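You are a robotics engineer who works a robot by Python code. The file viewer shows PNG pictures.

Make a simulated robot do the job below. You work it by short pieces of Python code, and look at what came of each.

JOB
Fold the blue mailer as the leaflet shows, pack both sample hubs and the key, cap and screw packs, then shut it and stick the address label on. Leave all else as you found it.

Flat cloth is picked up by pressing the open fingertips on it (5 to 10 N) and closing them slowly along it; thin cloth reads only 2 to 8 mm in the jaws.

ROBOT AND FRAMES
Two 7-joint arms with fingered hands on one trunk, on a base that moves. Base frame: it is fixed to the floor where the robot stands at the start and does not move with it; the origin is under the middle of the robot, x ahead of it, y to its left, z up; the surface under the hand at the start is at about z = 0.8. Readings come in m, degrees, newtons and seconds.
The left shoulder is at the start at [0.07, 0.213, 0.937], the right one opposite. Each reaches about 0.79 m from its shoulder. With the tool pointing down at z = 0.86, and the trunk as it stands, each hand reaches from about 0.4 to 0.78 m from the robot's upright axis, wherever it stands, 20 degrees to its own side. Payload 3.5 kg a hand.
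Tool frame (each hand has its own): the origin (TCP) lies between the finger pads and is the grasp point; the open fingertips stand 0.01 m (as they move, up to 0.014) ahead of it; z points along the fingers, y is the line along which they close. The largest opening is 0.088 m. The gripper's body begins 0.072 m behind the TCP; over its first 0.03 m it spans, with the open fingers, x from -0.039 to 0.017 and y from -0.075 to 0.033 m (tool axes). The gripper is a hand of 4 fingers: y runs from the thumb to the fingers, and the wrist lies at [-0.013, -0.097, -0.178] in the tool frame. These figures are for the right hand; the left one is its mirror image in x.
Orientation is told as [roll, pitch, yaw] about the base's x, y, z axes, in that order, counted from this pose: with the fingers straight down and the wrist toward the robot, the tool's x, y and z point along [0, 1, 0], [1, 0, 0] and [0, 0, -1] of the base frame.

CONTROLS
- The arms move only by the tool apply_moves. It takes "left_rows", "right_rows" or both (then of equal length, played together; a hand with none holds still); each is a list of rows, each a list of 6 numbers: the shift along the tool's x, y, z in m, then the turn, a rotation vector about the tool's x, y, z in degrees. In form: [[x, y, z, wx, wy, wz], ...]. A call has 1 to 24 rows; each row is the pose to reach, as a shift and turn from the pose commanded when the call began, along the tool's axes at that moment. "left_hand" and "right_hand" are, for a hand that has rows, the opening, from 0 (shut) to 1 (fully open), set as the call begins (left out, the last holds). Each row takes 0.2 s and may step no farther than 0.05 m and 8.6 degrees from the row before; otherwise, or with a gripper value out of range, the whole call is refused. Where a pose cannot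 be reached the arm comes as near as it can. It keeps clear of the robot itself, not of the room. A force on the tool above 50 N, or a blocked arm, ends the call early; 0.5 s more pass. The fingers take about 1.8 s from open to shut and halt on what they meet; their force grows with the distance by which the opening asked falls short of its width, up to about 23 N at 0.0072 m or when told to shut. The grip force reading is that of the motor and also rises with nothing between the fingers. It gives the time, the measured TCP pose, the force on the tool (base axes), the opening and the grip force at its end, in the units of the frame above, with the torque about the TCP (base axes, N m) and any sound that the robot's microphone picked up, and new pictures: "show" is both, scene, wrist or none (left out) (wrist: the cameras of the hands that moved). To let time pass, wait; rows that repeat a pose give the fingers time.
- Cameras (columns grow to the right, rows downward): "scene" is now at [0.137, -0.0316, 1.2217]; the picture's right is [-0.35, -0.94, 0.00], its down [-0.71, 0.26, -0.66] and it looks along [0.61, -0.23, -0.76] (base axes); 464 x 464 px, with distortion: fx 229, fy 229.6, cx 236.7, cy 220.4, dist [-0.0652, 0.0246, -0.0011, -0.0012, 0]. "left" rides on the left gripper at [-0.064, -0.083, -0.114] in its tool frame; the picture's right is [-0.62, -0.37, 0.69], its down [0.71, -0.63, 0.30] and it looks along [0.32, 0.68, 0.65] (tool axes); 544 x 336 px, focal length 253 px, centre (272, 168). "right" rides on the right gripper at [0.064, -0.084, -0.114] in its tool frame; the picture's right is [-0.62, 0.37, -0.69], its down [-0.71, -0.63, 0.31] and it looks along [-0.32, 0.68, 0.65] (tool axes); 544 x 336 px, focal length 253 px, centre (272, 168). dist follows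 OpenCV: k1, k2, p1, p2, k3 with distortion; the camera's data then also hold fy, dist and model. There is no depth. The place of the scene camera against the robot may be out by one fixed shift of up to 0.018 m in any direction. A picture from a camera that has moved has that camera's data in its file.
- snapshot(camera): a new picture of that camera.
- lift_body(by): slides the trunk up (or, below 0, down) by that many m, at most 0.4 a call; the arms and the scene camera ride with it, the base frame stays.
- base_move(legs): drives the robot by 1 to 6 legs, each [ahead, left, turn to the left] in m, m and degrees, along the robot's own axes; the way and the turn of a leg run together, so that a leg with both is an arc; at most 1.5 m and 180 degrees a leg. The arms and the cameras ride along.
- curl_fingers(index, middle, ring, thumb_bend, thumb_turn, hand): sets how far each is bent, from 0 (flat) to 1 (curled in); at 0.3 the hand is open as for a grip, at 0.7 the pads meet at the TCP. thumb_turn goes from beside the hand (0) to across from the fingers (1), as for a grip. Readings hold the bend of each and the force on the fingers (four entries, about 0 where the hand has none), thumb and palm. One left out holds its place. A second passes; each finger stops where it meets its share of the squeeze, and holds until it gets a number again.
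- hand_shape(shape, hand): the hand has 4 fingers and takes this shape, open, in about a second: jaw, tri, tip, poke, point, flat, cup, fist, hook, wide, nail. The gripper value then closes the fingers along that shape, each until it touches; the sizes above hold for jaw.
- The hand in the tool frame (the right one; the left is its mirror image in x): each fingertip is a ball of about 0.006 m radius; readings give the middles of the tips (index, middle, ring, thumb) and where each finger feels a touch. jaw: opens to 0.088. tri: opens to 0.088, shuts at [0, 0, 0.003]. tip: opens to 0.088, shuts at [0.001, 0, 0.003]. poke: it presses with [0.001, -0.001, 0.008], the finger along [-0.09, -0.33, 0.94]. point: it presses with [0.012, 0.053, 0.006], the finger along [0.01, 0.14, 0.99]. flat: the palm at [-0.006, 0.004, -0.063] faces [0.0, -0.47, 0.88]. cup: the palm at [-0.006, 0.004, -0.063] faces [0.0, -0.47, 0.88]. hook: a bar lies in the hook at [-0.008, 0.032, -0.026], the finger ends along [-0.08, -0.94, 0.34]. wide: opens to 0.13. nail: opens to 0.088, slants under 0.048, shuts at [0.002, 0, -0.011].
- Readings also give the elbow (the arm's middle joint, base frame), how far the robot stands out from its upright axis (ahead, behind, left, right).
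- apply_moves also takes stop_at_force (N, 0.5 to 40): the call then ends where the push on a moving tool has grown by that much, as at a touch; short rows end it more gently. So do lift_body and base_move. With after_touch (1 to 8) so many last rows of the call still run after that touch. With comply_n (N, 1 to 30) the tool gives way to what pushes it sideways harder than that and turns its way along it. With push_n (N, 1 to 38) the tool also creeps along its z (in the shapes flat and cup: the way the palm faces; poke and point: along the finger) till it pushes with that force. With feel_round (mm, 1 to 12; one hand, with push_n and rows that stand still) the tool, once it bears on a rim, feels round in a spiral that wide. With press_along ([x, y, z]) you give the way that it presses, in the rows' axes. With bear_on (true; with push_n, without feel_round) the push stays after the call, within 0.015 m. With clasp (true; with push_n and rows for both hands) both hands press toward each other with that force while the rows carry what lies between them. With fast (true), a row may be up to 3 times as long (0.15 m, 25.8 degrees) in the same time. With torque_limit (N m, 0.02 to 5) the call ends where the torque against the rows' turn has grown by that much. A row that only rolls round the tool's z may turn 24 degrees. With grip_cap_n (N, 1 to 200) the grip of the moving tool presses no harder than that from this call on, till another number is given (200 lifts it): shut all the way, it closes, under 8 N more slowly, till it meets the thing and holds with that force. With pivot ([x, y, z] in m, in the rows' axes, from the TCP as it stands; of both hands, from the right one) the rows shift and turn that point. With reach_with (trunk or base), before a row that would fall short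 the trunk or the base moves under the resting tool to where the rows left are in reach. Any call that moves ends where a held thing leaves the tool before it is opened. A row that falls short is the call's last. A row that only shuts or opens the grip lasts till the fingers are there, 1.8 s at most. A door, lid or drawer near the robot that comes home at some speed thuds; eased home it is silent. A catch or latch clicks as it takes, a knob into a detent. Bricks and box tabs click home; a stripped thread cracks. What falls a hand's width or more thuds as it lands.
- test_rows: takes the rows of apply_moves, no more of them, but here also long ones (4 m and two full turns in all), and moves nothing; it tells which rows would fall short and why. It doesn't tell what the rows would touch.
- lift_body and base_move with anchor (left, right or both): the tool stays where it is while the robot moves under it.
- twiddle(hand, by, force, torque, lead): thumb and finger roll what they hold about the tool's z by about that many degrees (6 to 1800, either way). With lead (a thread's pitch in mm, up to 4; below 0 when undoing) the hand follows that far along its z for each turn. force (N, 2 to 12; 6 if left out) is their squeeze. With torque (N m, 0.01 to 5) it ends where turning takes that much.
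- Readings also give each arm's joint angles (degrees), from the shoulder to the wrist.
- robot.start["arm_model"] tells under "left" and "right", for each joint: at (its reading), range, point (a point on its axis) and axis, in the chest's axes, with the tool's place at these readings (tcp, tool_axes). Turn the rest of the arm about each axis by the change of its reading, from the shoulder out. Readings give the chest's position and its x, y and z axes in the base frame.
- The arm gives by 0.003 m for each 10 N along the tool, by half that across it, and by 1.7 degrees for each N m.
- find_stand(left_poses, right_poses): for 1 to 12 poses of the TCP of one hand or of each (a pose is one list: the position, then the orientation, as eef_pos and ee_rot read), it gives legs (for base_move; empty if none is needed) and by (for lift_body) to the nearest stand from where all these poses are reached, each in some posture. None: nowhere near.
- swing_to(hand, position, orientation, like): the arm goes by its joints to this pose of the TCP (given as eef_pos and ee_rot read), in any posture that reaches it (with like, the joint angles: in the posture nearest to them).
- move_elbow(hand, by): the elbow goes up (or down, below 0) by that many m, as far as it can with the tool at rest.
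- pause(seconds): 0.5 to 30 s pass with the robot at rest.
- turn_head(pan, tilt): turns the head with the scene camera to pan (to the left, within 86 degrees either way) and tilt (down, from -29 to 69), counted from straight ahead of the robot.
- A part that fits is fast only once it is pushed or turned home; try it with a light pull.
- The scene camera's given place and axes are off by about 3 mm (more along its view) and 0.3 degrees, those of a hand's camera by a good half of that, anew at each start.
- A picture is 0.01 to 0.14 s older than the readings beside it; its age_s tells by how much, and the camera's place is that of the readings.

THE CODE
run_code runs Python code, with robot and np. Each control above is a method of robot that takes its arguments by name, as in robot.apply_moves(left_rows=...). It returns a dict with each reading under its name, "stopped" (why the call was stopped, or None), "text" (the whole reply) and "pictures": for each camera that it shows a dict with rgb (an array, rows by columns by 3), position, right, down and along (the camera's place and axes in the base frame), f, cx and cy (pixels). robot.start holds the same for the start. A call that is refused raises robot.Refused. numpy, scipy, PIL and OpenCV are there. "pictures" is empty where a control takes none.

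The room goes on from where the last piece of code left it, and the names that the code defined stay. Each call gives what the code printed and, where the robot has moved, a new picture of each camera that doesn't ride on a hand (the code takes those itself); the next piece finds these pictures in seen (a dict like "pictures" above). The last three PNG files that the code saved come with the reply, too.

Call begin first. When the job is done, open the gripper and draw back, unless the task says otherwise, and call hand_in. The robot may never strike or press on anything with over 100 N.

Request:
begin()

```text
The code runs in /workdir/runs/start0.
clock: 0.0
left_eef_pos: [0.4494, 0.1292, 1.0218]
left_ee_rot: [-0.1, 0.0, 0.0]
left_contact_force: [0.6, 0.1, 0.4]
left_torque: [-0.01, -0.01, 0.03]
left_finger_gap: 0.0877
left_grasp_force: 0.2
left_shape: jaw
left_bend: [0.3, 0.3, 0.3, 0.3, 0.97]
left_finger forces: [0.0, 0.1, 0.0, 0.0, 0.1, 0.0]
left_fingertips: [[-0.0046, 0.0489, 0.0022], [0.0087, 0.0506, 0.0028], [0.023, 0.0499, -0.0001], [-0.0001, -0.0501, 0.0004]]
left_joint angles: [168.0, 23.0, 53.5, 103.6, 63.5, -31.9, -13.9]
left_elbow: [0.1446, 0.3055, 1.2052]
right_eef_pos: [0.5057, -0.2443, 1.0937]
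right_ee_rot: [0.0, 0.0, 0.0]
right_contact_force: [1.3, 0.0, 0.5]
right_torque: [0.02, -0.02, -0.02]
right_finger_gap: 0.0874
right_grasp_force: 0.1
right_shape: jaw
right_bend: [0.3, 0.3, 0.3, 0.3, 0.97]
right_finger forces: [0.1, 0.0, 0.0, 0.0, 0.0, 0.1]
right_fingertips: [[0.0053, 0.0484, 0.0017], [-0.0093, 0.0497, 0.0032], [-0.0233, 0.0501, -0.0001], [0.0005, -0.0501, 0.0008]]
right_joint angles: [168.1, 20.1, 33.4, 75.0, 61.4, -46.6, -42.6]
right_elbow: [0.1543, -0.2986, 1.2076]
trunk travel left (down, up): [-0.5, 0.34]
robot x, y, heading: [-0.0001, 0.0003, 0.2]
stands out: [0.57, 0.265, 0.377, 0.374]
chest position: [0.0023, 0.0007, 0.9368]
chest axes: [[1.0, 0.0, -0.0023], [0.0, 1.0, 0.0003], [0.0023, -0.0003, 1.0]]
head pan, tilt: [-20.4, 48.9]
at 0 s; pictures: scene
```

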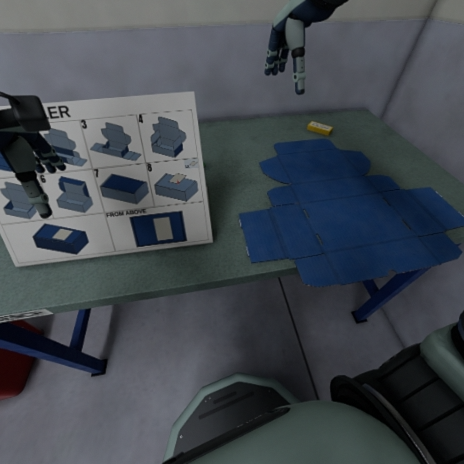

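```python
from PIL import Image
import json
print(robot.start.keys())
print(robot.start['arm_model'])
def save(p,name,scale=2):
    im=Image.fromarray(p['rgb'])
    im=im.resize((im.width*scale,im.height*scale),Image.LANCZOS)
    im.save(name)
r=robot.turn_head(pan=25,tilt=40)
print(r['text'])
p=r['pictures']['scene']; print({k:v for k,v in p.items() if k!='rgb'})
save(p,'a.png')
l=robot.snapshot(camera='left'); save(l['pictures']['left'],'b.png')
l=robot.snapshot(camera='right'); save(l['pictures']['right'],'c.png')
```

```text
dict_keys(['stopped', 'text', 'clock', 'left_eef_pos', 'left_ee_rot', 'left_contact_force', 'left_torque', 'left_finger_gap', 'left_grasp_force', 'left_shape', 'left_bend', 'left_finger forces', 'left_fingertips', 'left_joint angles', 'left_elbow', 'right_eef_pos', 'right_ee_rot', 'right_contact_force', 'right_torque', 'right_finger_gap', 'right_grasp_force', 'right_shape', 'right_bend', 'right_finger forces', 'right_fingertips', 'right_joint angles', 'right_elbow', 'trunk travel left (down, up)', 'robot x, y, heading', 'stands out', 'chest position', 'chest axes', 'head pan, tilt', 'pictures', 'arm_model'])
{'left': {'at': [168.03, 22.95, 53.52, 103.64, 63.48, -31.88, -13.94], 'range': [[-66.0, 170.0], [-23.0, 147.0], [-147.0, 147.0], [2.0, 144.0], [-84.0, 84.0], [-115.0, 115.0], [-172.0, 172.0]], 'point': [[0.0679, 0.1456, 0.0003], [0.0679, 0.2131, 0.0003], [0.0846, 0.2477, 0.08], [0.1423, 0.3069, 0.2715], [0.2813, 0.1329, 0.2909], [0.348, 0.1422, 0.2644], [0.3813, 0.1422, 0.2207]], 'axis': [[0.0, -1.0, 0.0003], [-0.9787, 0.0001, 0.2052], [-0.1889, -0.3902, -0.9011], [0.7393, 0.5474, -0.392], [0.3361, 0.2045, 0.9194], [0.1919, -0.9705, 0.1458], [-0.6055, -0.0002, 0.7959]], 'slides': [False, False, False, False, False, False, False], 'tcp': [0.4457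, 0.1296, 0.0871], 'tool_axes': [[-0.0001, 1.0, 0.0001], [1.0, 0.0001, 0.0046], [0.0046, 0.0001, -1.0]]}, 'right': {'at': [168.09, 20.05, 33.36, 74.95, 61.37, -46.63, -42.63], 'range': [[-66.0, 170.0], [-23.0, 147.0], [-147.0, 147.0], [2.0, 144.0], [-84.0, 84.0], [-115.0, 115.0], [-172.0, 172.0]], 'point': [[0.0679, -0.1452, 0.0004], [0.0679, -0.2127, 0.0004], [0.0848, -0.243, 0.0818], [0.1492, -0.2988, 0.2722], [0.3424, -0.2215, 0.3536], [0.4032, -0.2571, 0.3375], [0.4365, -0.2571, 0.2937]], 'axis': [[0.0, -1.0, 0.0003], [0.9789, -0.0001, -0.2042], [0.1918, -0.3427, 0.9197], [-0.4798, 0.7847, 0.3924], [0.0371, 0.465, -0.8845], [-0.5395, -0.7358, -0.4094], [0.6046, 0.0, -0.7966]], 'slides': [False, False, False, False, False, False, False], 'tcp': [0.5007, -0.2445, 0.16], 'tool_axes': [[0.0, 1.0, 0.0], [1.0, 0.0, 0.0034], [0.0034, 0.0, -1.0]]}}
clock: 1.5
left_eef_pos: [0.4496, 0.1292, 1.0217]
left_ee_rot: [-0.1, 0.1, 0.0]
left_contact_force: [0.3, 0.3, -0.1]
left_torque: [0.02, 0.01, 0.0]
left_finger_gap: 0.0877
left_grasp_force: 0.1
left_shape: jaw
left_bend: [0.3, 0.3, 0.3, 0.3, 0.97]
left_finger forces: [0.0, 0.0, 0.0, 0.1, 0.0, 0.1]
left_fingertips: [[-0.0046, 0.0489, 0.0022], [0.0087, 0.0506, 0.0028], [0.023, 0.0499, -0.0001], [-0.0001, -0.0501, 0.0004]]
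left_joint angles: [168.0, 22.9, 53.5, 103.6, 63.5, -31.9, -14.0]
left_elbow: [0.1457, 0.3063, 1.207]
right_eef_pos: [0.506, -0.2442, 1.0941]
right_ee_rot: [0.0, 0.0, 0.0]
right_contact_force: [0.6, 0.2, -0.2]
right_torque: [0.0, -0.02, 0.0]
right_finger_gap: 0.0874
right_grasp_force: 0.1
right_shape: jaw
right_bend: [0.3, 0.3, 0.3, 0.3, 0.97]
right_finger forces: [0.1, 0.0, 0.0, 0.1, 0.0, 0.1]
right_fingertips: [[0.0053, 0.0484, 0.0017], [-0.0093, 0.0497, 0.0032], [-0.0233, 0.0501, -0.0001], [0.0005, -0.0501, 0.0008]]
right_joint angles: [168.0, 19.9, 33.3, 74.7, 61.4, -46.8, -42.7]
right_elbow: [0.154, -0.299, 1.2117]
trunk travel left (down, up): [-0.5, 0.34]
robot x, y, heading: [-0.0001, 0.0003, 0.2]
stands out: [0.57, 0.265, 0.377, 0.373]
chest position: [0.0023, 0.0007, 0.9368]
chest axes: [[1.0, 0.0, -0.0023], [0.0, 1.0, 0.0002], [0.0023, -0.0002, 1.0]]
head pan, tilt: [24.9, 40.0]
{'position': array([0.1424, 0.0414, 1.2364]), 'right': array([ 0.4215, -0.9068, -0.0012]), 'down': array([-0.5846, -0.2707, -0.7649]), 'along': array([ 0.6933,  0.323 , -0.6442]), 'f': 229.0, 'cx': 236.7, 'cy': 220.4, 'fy': 229.6, 'dist': array([-0.0652,  0.0246, -0.0011, -0.0012,  0.    ]), 'model': 'radial', 'age_s': 0.033}
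at 2 s; pictures: scene, a.png, b.png, c.png
```

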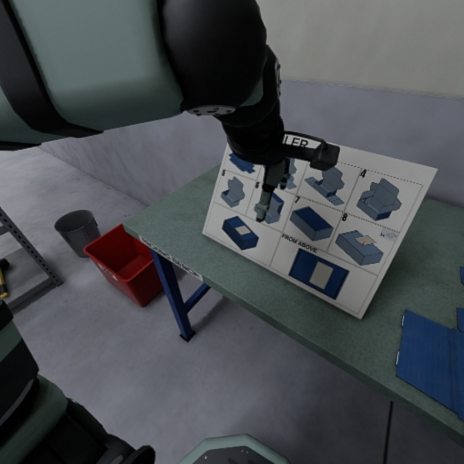

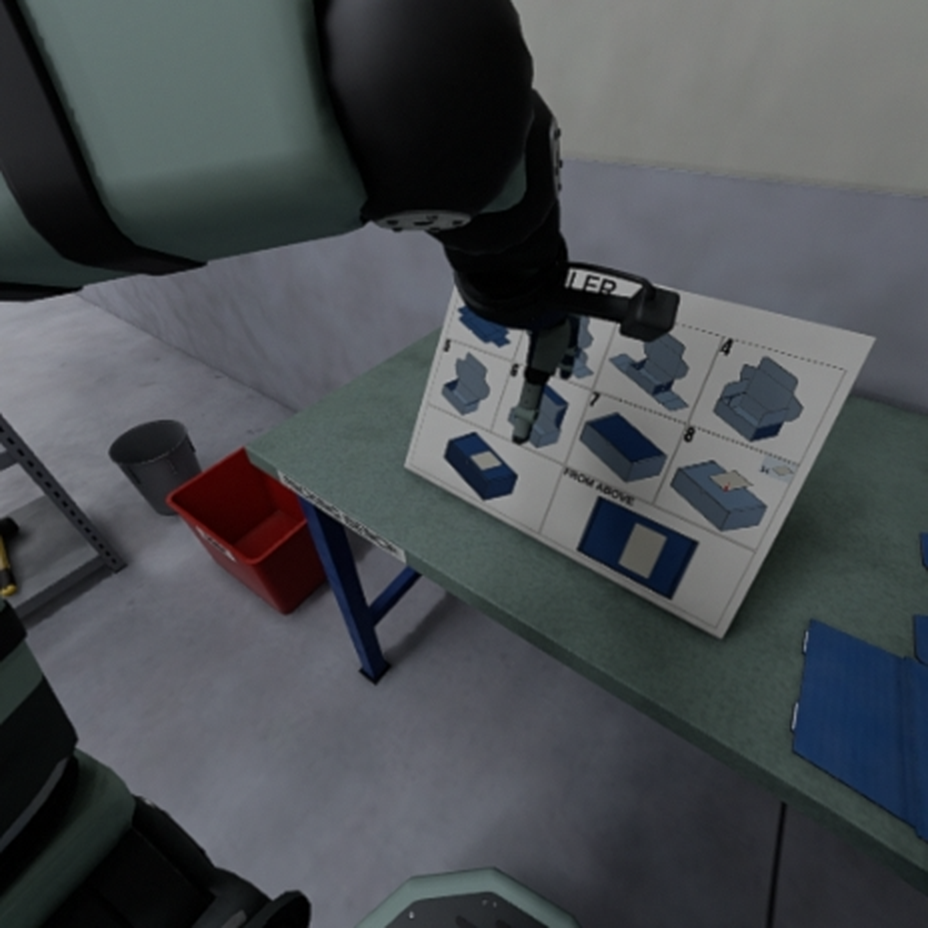

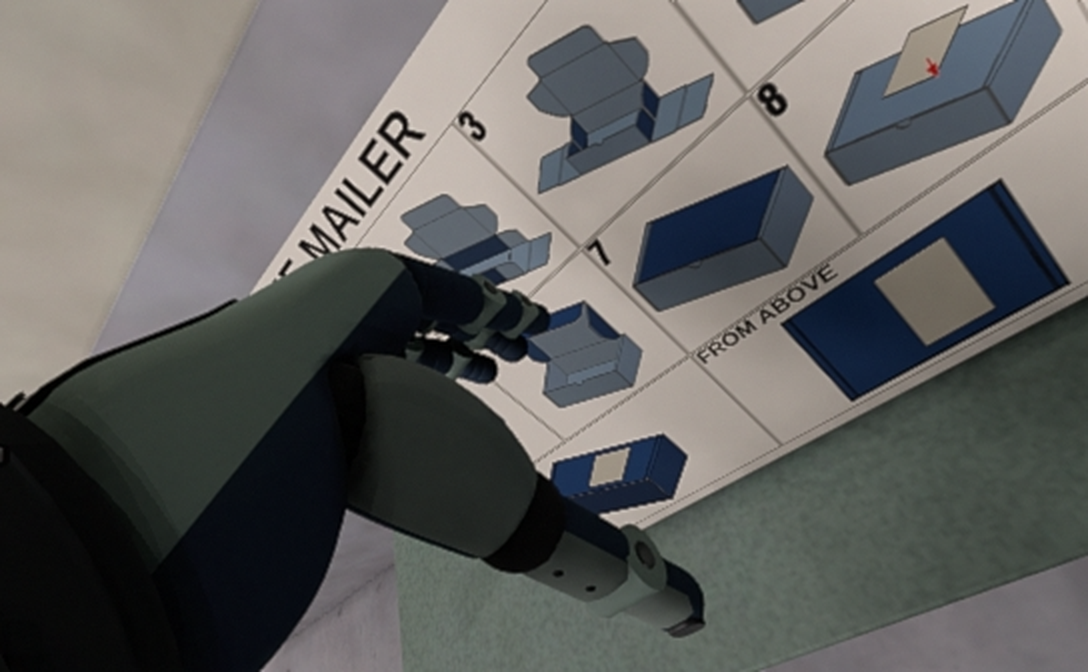

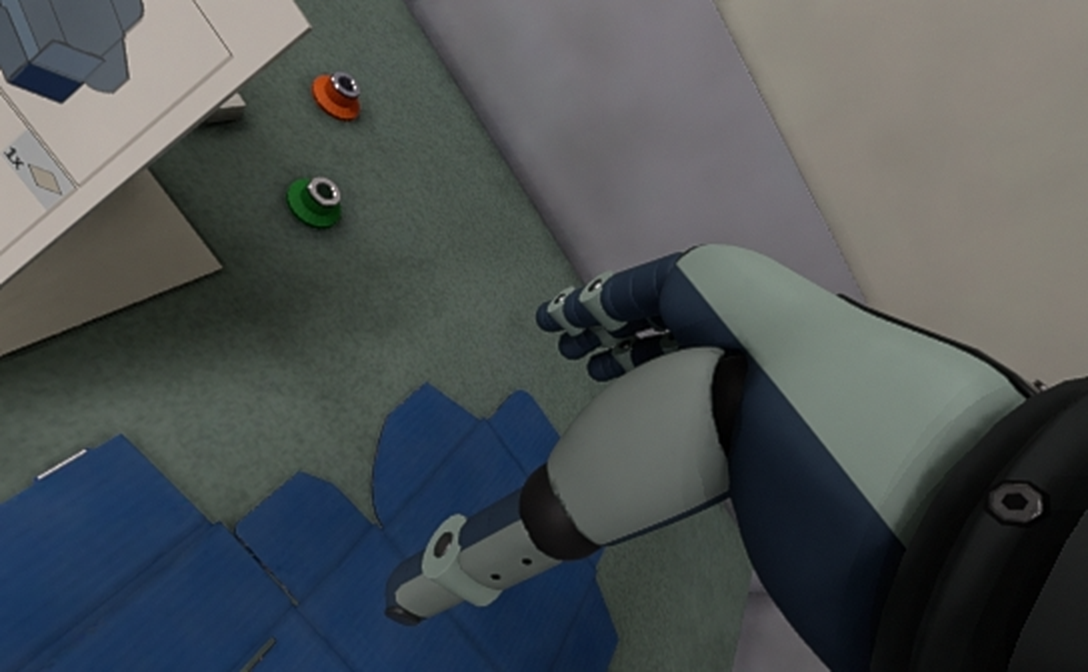

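```python
import cv2
from scipy.spatial.transform import Rotation as Rot, Slerp
R0=np.array([[0,1,0],[1,0,0],[0,0,-1.]]).T
def R_from(rpy): return Rot.from_euler('xyz',rpy,degrees=True).as_matrix()@R0
def rpy_from(R): return Rot.from_matrix(R@R0.T).as_euler('xyz',degrees=True)
S={}
def upd(r):
    for k,v in r.items():
        if k not in('pictures','text'): S[k]=v
    return r
upd(r)
def pose(h): return np.array(S[h+'_eef_pos'],float), R_from(S[h+'_ee_rot'])
def brief(r,hands=('left','right')):
    s='t=%.1f stop=%s'%(r['clock'],r['stopped'])
    for h in hands:
        s+='\n %s p=%s rot=%s F=%s gap=%s gf=%s'%(h,r[h+'_eef_pos'],r[h+'_ee_rot'],r[h+'_contact_force'],r[h+'_finger_gap'],r[h+'_grasp_force'])
    print(s)
def ray(p,u,v):
    if 'dist' in p:
        K=np.array([[p['f'],0,p['cx']],[0,p.get('fy',p['f']),p['cy']],[0,0,1]])
        x,y=cv2.undistortPoints(np.array([[[u,v]]],float),K,np.array(p['dist']))[0,0]
    else:
        x=(u-p['cx'])/p['f']; y=(v-p['cy'])/p['f']
    d=np.array(p['along'])+x*np.array(p['right'])+y*np.array(p['down'])
    return np.array(p['position']),d/np.linalg.norm(d)
def onz(p,u,v,z):
    o,d=ray(p,u,v); return o+d*(z-o[2])/d[2]
def proj(p,X):
    X=np.atleast_2d(np.array(X,float))-np.array(p['position'])
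    c=np.stack([X@np.array(p['right']),X@np.array(p['down']),X@np.array(p['along'])],1)
    if 'dist' in p:
        K=np.array([[p['f'],0,p['cx']],[0,p.get('fy',p['f']),p['cy']],[0,0,1]])
        uv=cv2.projectPoints(c,np.zeros(3),np.zeros(3),K,np.array(p['dist']))[0][:,0]
    else:
        uv=np.stack([p['cx']+p['f']*c[:,0]/c[:,2],p['cy']+p['f']*c[:,1]/c[:,2]],1)
    return uv
def tri(obs):
    A=np.zeros((3,3));b=np.zeros(3)
    for p,u,v in obs:
        o,d=ray(p,u,v);M=np.eye(3)-np.outer(d,d);A+=M;b+=M@o
    X=np.linalg.solve(A,b)
    return X,[float(np.linalg.norm(np.cross(X-ray(p,u,v)[0],ray(p,u,v)[1]))) for p,u,v in obs]
P={}
P['s0']=robot.start['pictures']['scene']
P['s1']=p
r=upd(robot.turn_head(pan=-45,tilt=45)); P['s2']=r['pictures']['scene']; save(P['s2'],'a.png')
r=upd(robot.turn_head(pan=-70,tilt=20)); P['s3']=r['pictures']['scene']; save(P['s3'],'b.png')
r=upd(robot.turn_head(pan=70,tilt=30)); P['s4']=r['pictures']['scene']; save(P['s4'],'c.png')
r=upd(robot.turn_head(pan=-10,tilt=35))
```

```text
at 9 s; pictures: scene, a.png, b.png, c.png
```

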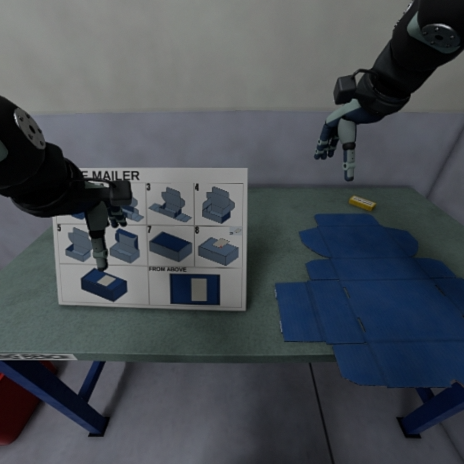

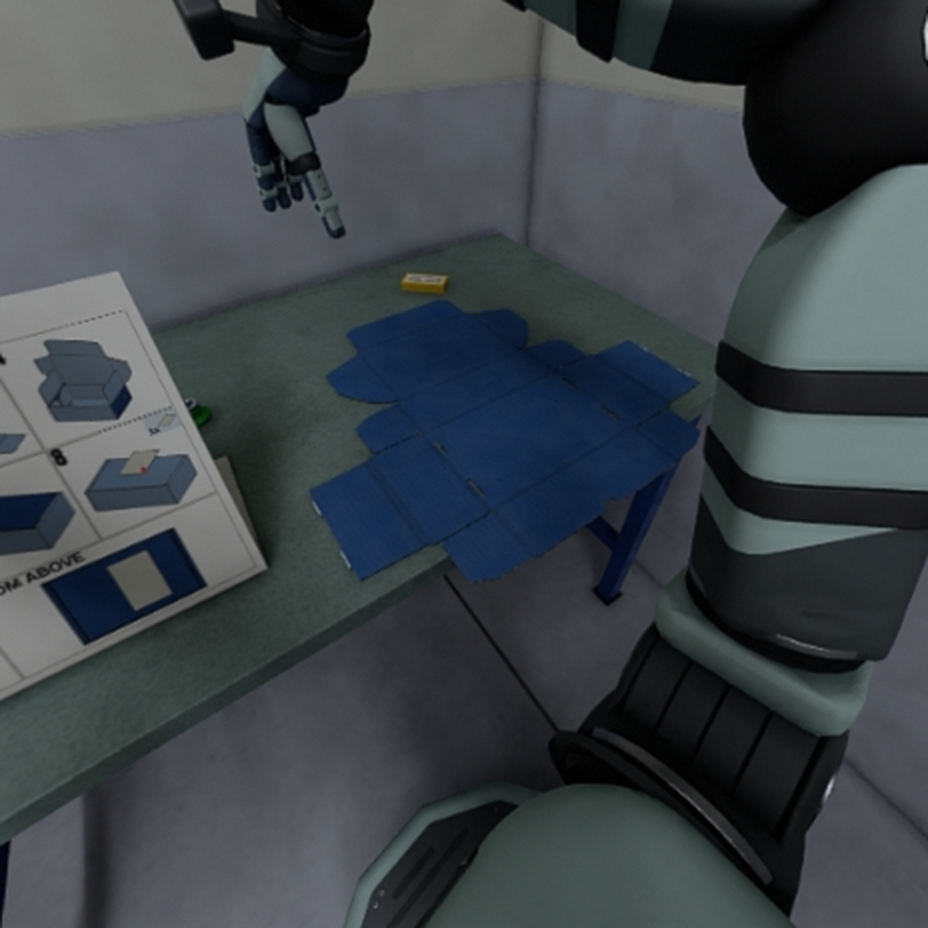

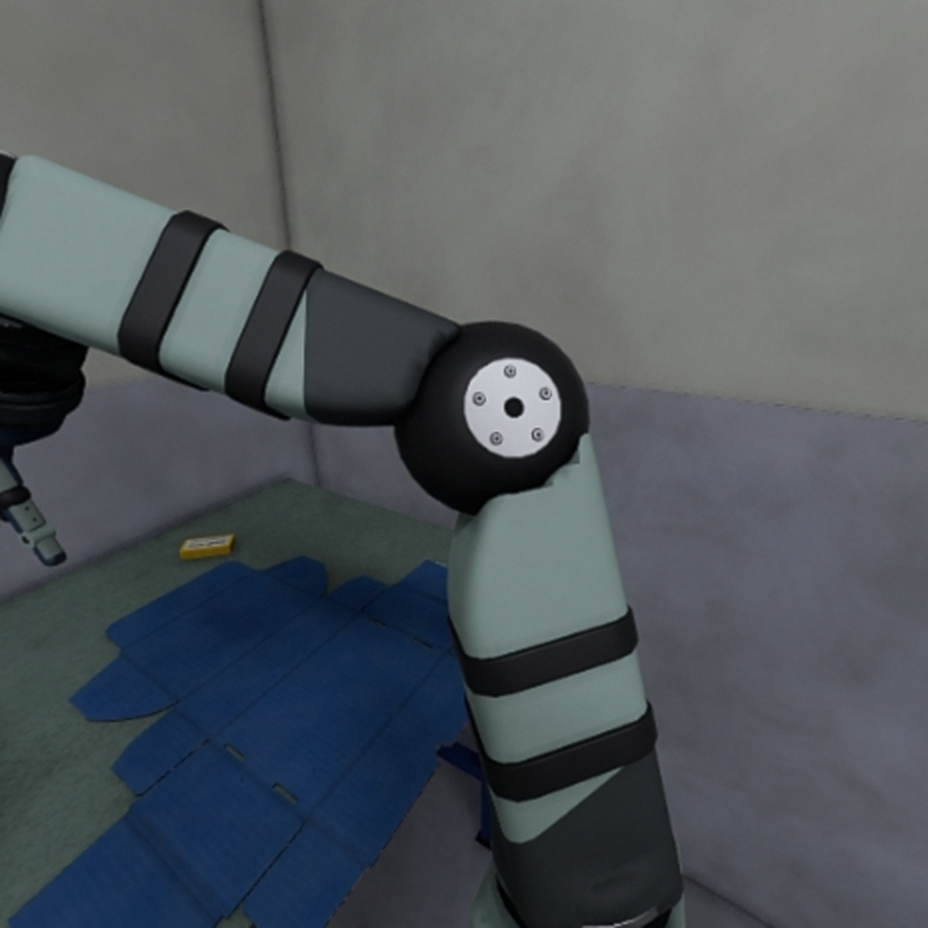

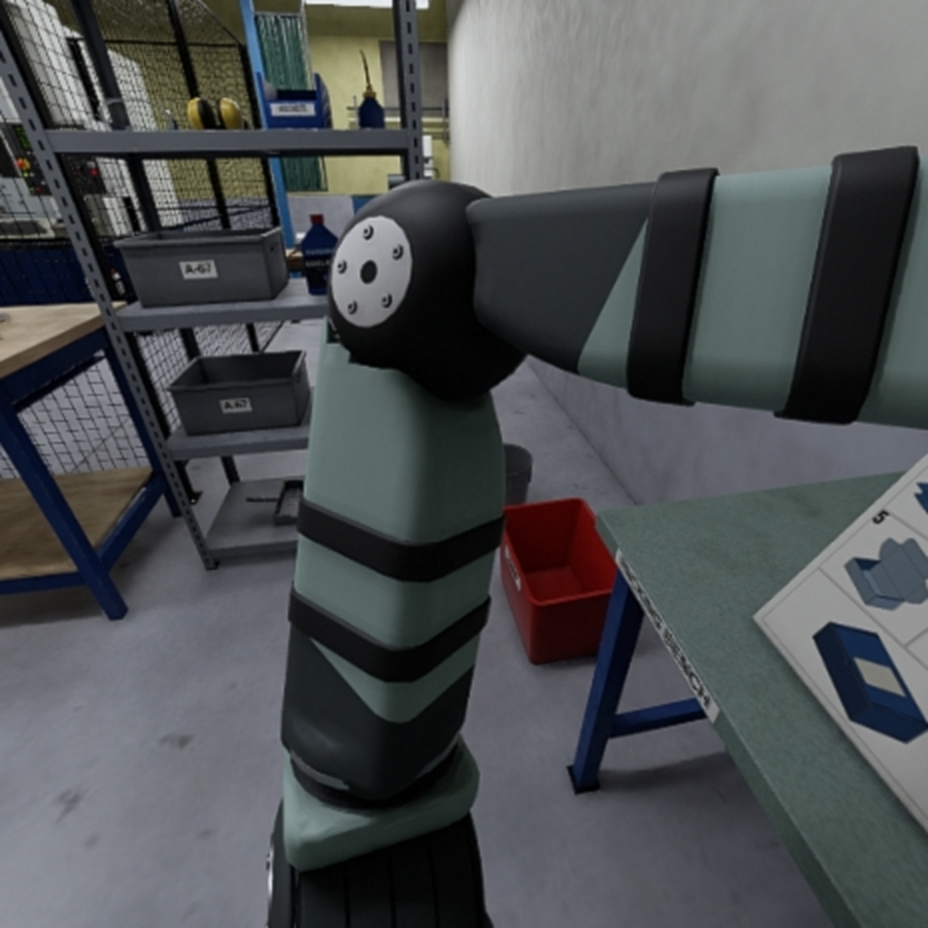

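```python
r=upd(robot.lift_body(by=0.3)); brief(r)
r=upd(robot.turn_head(pan=-5,tilt=48)); P['s5']=r['pictures']['scene']; save(P['s5'],'a.png')
P['l5']=robot.snapshot(camera='left')['pictures']['left']; save(P['l5'],'b.png')
P['r5']=robot.snapshot(camera='right')['pictures']['right']; save(P['r5'],'c.png')
```

```text
t=13.4 stop=None
 left p=[0.4515, 0.1298, 1.3205] rot=[0.0, 0.1, 0.0] F=[-0.2, -0.6, -0.7] gap=0.0877 gf=0.0
 right p=[0.5057, -0.2454, 1.394] rot=[0.0, 0.0, 0.0] F=[0.7, -0.8, -0.1] gap=0.0874 gf=0.0
at 15 s; pictures: scene, a.png, b.png, c.png
```

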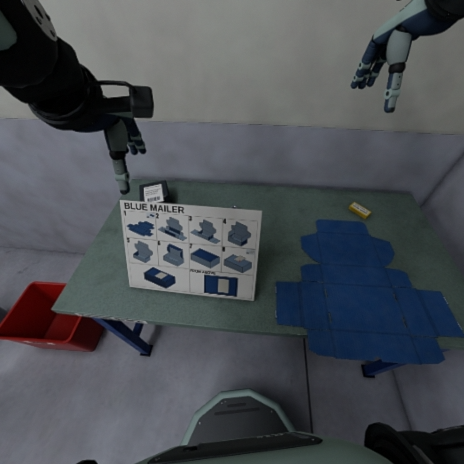

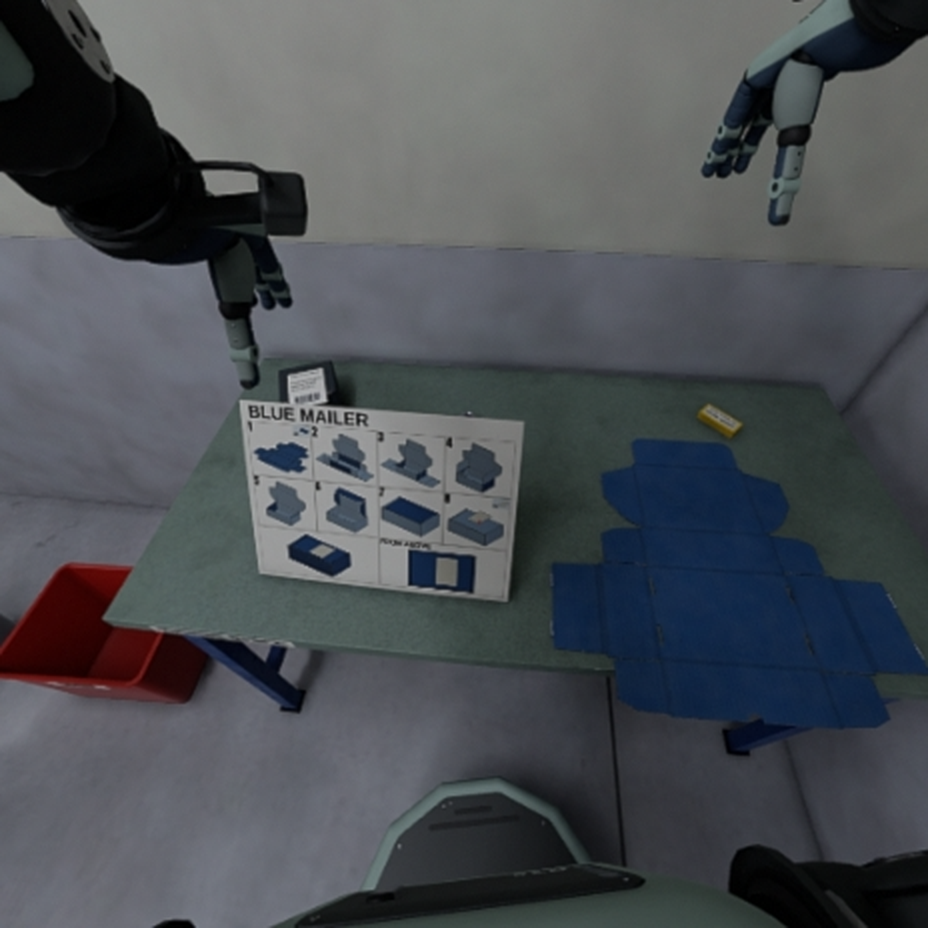

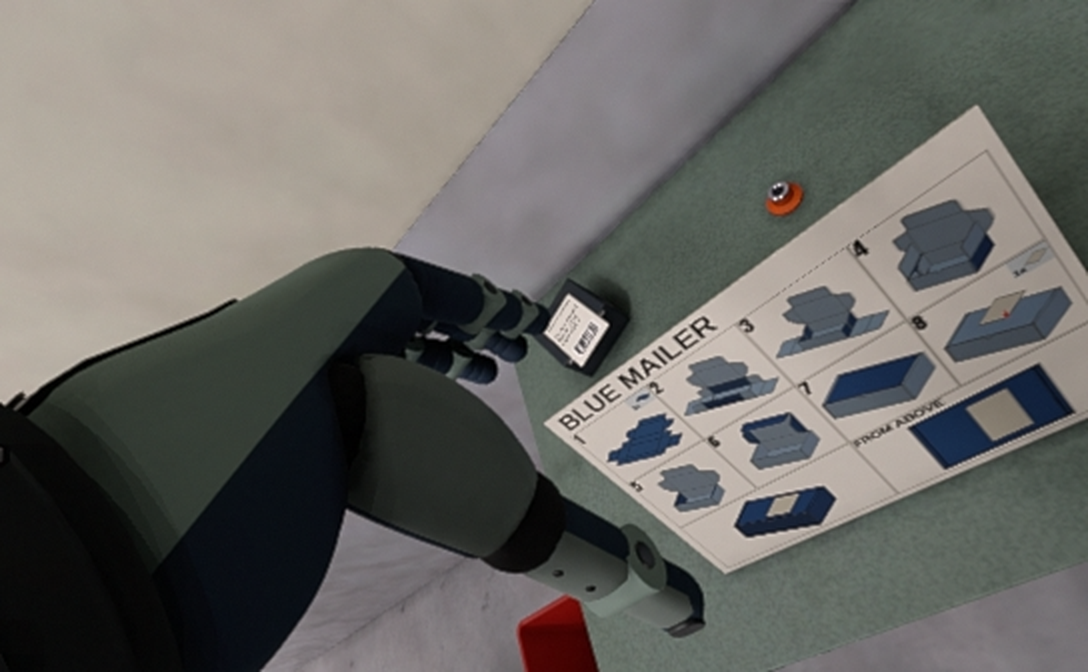

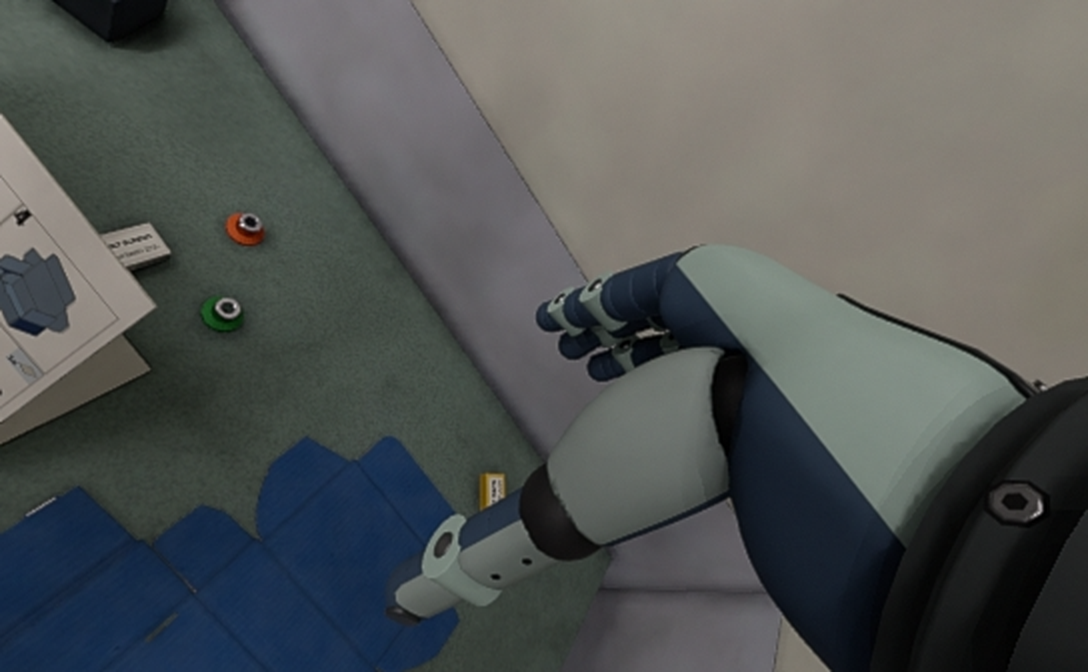

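```python
def h2(k,u,v,s=2): return (P[k],(u+0.5)/s-0.5,(v+0.5)/s-0.5)
np.set_printoptions(precision=4,suppress=True,linewidth=160)
print('TL',tri([h2('s5',240,400),h2('l5',545,424)]))
print('TR',tri([h2('s5',524,421),h2('l5',976,105),h2('s1',875,338),h2('r5',156,307)]))
print('BL',tri([h2('s5',259,573),h2('l5',725,572),h2('s1',405,466)]))
print('BR',tri([h2('s5',508,601),h2('s1',722,637),h2('s2',268,567)]))
print('blank corner',tri([h2('s5',553,563),h2('s2',310,491),h2('r5',79,487),h2('s1',812,620)]))
print('blank corner2',tri([h2('s5',555,650),h2('s2',362,579),h2('s1',793,750)]))
print('table far right',tri([h2('s5',822,384),h2('s2',500,233),h2('r5',611,560)]))
print('table near left',tri([h2('s5',103,618),h2('s1',245,445),h2('s4',597,513)]))
print('orange',tri([h2('l5',779,191),h2('r5',250,222)]))
```

```text
TL (array([0.678 , 0.3046, 1.0537]), [0.0030339185497243893, 0.0030339185497244583])
TR (array([ 0.5838, -0.1133,  1.0687]), [0.00467152447238889, 0.0030695269417859135, 0.0057430970970076805, 0.007583353171285624])
BL (array([0.5263, 0.3309, 0.7942]), [0.0030935262079012666, 0.003415658113771297, 0.0032089911066033594])
BR (array([ 0.4275, -0.0861,  0.8197]), [0.002024550484533879, 0.0009402297216428594, 0.0029067446585658886])
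blank corner (array([ 0.4952, -0.1701,  0.8069]), [0.005126884624353677, 0.0025703780763017482, 0.010756365670648799, 0.006110964706357265])
blank corner2 (array([ 0.3472, -0.1443,  0.823 ]), [0.002307192223508229, 0.0014647969204695161, 0.0011028190297016482])
table far right (array([ 0.882 , -0.9177,  0.8043]), [0.011337767561374097, 0.004948700343065574, 0.008804694784232635])
table near left (array([0.4575, 0.5596, 0.8039]), [0.002889272459804215, 0.0006849182932322637, 0.0030883004047138583])
orange (array([ 0.8297, -0.0464,  0.8471]), [0.000858027819044875, 0.0008580278190449245])
at 15 s; pictures: none, as the robot has not moved
```

```python
def unit(v): v=np.array(v,float); return v/np.linalg.norm(v)
def rows_between(p0,R0_,wps,step=0.03,ang=6.0,n=None):
    """wps: list of (p,R). returns list of abs poses interpolated"""
    out=[];pp,RR=p0,R0_
    for p,R in wps:
        p=np.array(p,float)
        d=np.linalg.norm(p-pp); rv=Rot.from_matrix(RR.T@R).as_rotvec(); a=np.degrees(np.linalg.norm(rv))
        k=max(1,int(np.ceil(max(d/step,a/ang)))) if n is None else n
        for i in range(1,k+1):
            out.append((pp+(p-pp)*i/k, RR@Rot.from_rotvec(rv*i/k).as_matrix()))
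        pp,RR=p,R
    return out
def torows(p0,R0_,poses):
    return [list(map(float,np.r_[R0_.T@(p-p0),np.degrees(Rot.from_matrix(R0_.T@R).as_rotvec())])) for p,R in poses]
def test(h,wps):
    p0,Rr=pose(h)
    t=robot.test_rows(**{h+'_rows':torows(p0,Rr,[(np.array(p,float),R) for p,R in wps])})
    return t['text']
def go(h,wps,step=0.03,ang=6.0,hold=0,quiet=False,**kw):
    if isinstance(wps,tuple): wps=[wps]
    p0,Rr=pose(h)
    ps=rows_between(p0,Rr,wps,step,ang); ps+= [ps[-1]]*hold
    while ps:
        ch,ps=ps[:24],ps[24:]
        p0,Rr=pose(h)
        r=upd(robot.apply_moves(**{h+'_rows':torows(p0,Rr,ch)},**kw))
        if r['stopped']: break
        if np.linalg.norm(pose(h)[0]-ch[-1][0])>0.015 and ps:
            print('fell short, abort');break
    if not quiet:
        brief(r,(h,)); 
        e=pose(h)[0]-np.array(wps[-1][0]); ea=np.degrees(np.linalg.norm(Rot.from_matrix(pose(h)[1].T@wps[-1][1]).as_rotvec()))
        print('  err mm',np.round(e*1000,1),'deg %.1f'%ea)
        extra(r)
    return r
def extra(r):
    known=('clock','left_','right_','trunk travel','robot x','stands out','chest ','head pan')
    for line in r['text'].split('\n'):
        if line.strip() and not line.startswith(known): print('  >>',line)
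CAM={'left':(np.array([-0.064,-0.083,-0.114]),np.array([[-0.62,-0.37,0.69],[0.71,-0.63,0.30],[0.32,0.68,0.65]]).T),
     'right':(np.array([0.064,-0.084,-0.114]),np.array([[-0.62,0.37,-0.69],[-0.71,-0.63,0.31],[-0.32,0.68,0.65]]).T)}
for h,k in(('left','l5'),('right','r5')):
    p0,Rr=pose(h); c=P[k]
    M=np.array([c['right'],c['down'],c['along']]).T
    CAM[h]=(Rr.T@(np.array(c['position'])-p0),Rot.from_matrix(Rr.T@M).as_matrix()); print(CAM[h])
def snap(cam,key=None,name=None,scale=2):
    p=robot.snapshot(camera=cam)['pictures'][cam]
    if key: P[key]=p
    if name: save(p,name,scale)
    return p
def cam_pose(h,cpos,R):
    return np.array(cpos)-R@CAM[h][0],R
LTL,LTR,LBL,LBR=map(np.array,([0.678,0.3046,1.054],[0.584,-0.113,1.06],[0.526,0.331,0.80],[0.4275,-0.086,0.81]))
ln=unit(np.cross(LBR-LBL,LTL-LBL)); print(ln)
for rpy in ([0,0,0],[0,0,20],[0,-10,15],[-10,-10,10],[-20,0,0]):
    print(rpy,R_from(rpy)@CAM['left'][1][:,2])
```

```text
(array([-0.0641, -0.0839, -0.1149]), array([[-0.618 ,  0.7157,  0.3254],
       [-0.3675, -0.6289,  0.6852],
       [ 0.695 ,  0.3039,  0.6516]]))
(array([ 0.0662, -0.0819, -0.1134]), array([[-0.621 , -0.7138, -0.3239],
       [ 0.3697, -0.6311,  0.6819],
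       [-0.6911,  0.3037,  0.6558]]))
[-0.8296  0.2084  0.5181]
[0, 0, 0] [ 0.6852  0.3254 -0.6516]
[0, 0, 20] [ 0.5326  0.5401 -0.6516]
[0, -10, 15] [ 0.6769  0.5183 -0.5227]
[-10, -10, 10] [ 0.7479  0.3424 -0.5686]
[-20, 0, 0] [ 0.6852  0.0829 -0.7236]
at 15 s; pictures: none, as the robot has not moved
```

```python
def handpts(h,shape='jaw'):
    lo,hi={'jaw':([-0.039,-0.057,-0.109],[0.02,0.062,0.009]),'fist':([-0.039,-0.044,-0.109],[0.023,0.035,-0.01])}[shape]
    pts=[[x,y,z] for x in(lo[0],hi[0]) for y in(lo[1],hi[1]) for z in(lo[2],hi[2])]
    pts=np.array(pts+[[-0.013,-0.097,-0.178],[0.064,-0.084,-0.114]])
    if h=='left': pts[:,0]*=-1
    return pts
def leaf(a,b): return (LBL*(1-a)+LBR*a)*(1-b)+(LTL*(1-a)+LTR*a)*b
Rl=R_from([0,0,-30]); al=Rl@CAM['left'][1][:,2]
plans={}
for key,(a,b) in dict(A=(0.15,0.62),B=(0.42,0.62),C=(0.72,0.62)).items():
    cp=leaf(a,b)-al*0.20
    p,R=cam_pose('left',cp,Rl)
    w=p+handpts('left','fist')@R.T
    print(key,p,'clear',((w-LBL)@ln).min(), w[:,2].min())
    plans[key]=p
    print(test('left',[(p,R)]))
```

```text
A [0.5594 0.2777 0.974 ] clear 0.018610716009783 0.9839905818414917
every row is in reach
left fingertips at the last pose, as now bent (base frame): [[0.598, 0.249, 0.973], [0.606, 0.261, 0.972], [0.613, 0.273, 0.975], [0.515, 0.303, 0.974]]
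B [0.5335 0.1651 0.976 ] clear 0.017617970203807724 0.9860209818414917
every row is in reach
left fingertips at the last pose, as now bent (base frame): [[0.573, 0.137, 0.975], [0.58, 0.148, 0.974], [0.587, 0.161, 0.977], [0.489, 0.191, 0.976]]
C [0.5048 0.0398 0.9783] clear 0.01651491930827977 0.9882769818414917
every row is in reach
left fingertips at the last pose, as now bent (base frame): [[0.544, 0.012, 0.977], [0.552, 0.023, 0.976], [0.559, 0.035, 0.979], [0.461, 0.065, 0.978]]
at 15 s; pictures: scene
```

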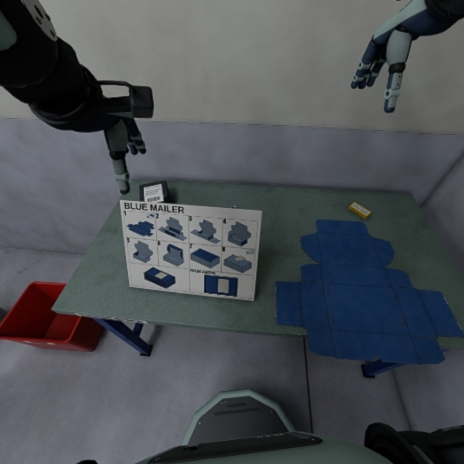

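```python
r=upd(robot.hand_shape(shape='fist',hand='left'))
pA=plans['A']-al*0.025+np.array([0.01,0.04,0])
go('left',[(pA-al*0.08+[0,0,0.05],Rl),(pA,Rl)])
snap('left','lA','a.png',3)
go('left',(plans['B']-al*0.025,Rl)); snap('left','lB','b.png',3)
go('left',(plans['C']-al*0.025,Rl)); snap('left','lC','c.png',3)
```

```text
t=20.4 stop=None
 left p=[0.5477, 0.3217, 0.9924] rot=[0.0, -0.1, -30.0] F=[-0.4, -0.5, 0.4] gap=0.0 gf=0.0
  err mm [-2.8  2.4  2.1] deg 0.1
  >> left joints allow a turn about the tool's z of: [200.0, -150.0]
t=22.2 stop=None
 left p=[0.5179, 0.1647, 0.9915] rot=[0.1, -0.1, -29.9] F=[-0.4, 0.1, -0.8] gap=0.0 gf=0.0
  err mm [ 3.3 -1.9 -0.8] deg 0.2
  >> left joints allow a turn about the tool's z of: [190.0, -150.0]
t=23.7 stop=None
 left p=[0.4843, 0.0421, 0.9931] rot=[0.1, -0.1, -29.9] F=[0.0, -0.4, -0.3] gap=0.0 gf=0.0
  err mm [-1.6  0.7 -1.5] deg 0.2
  >> left joints allow a turn about the tool's z of: [170.0, -100.0]
at 24 s; pictures: scene, a.png, b.png, c.png
```

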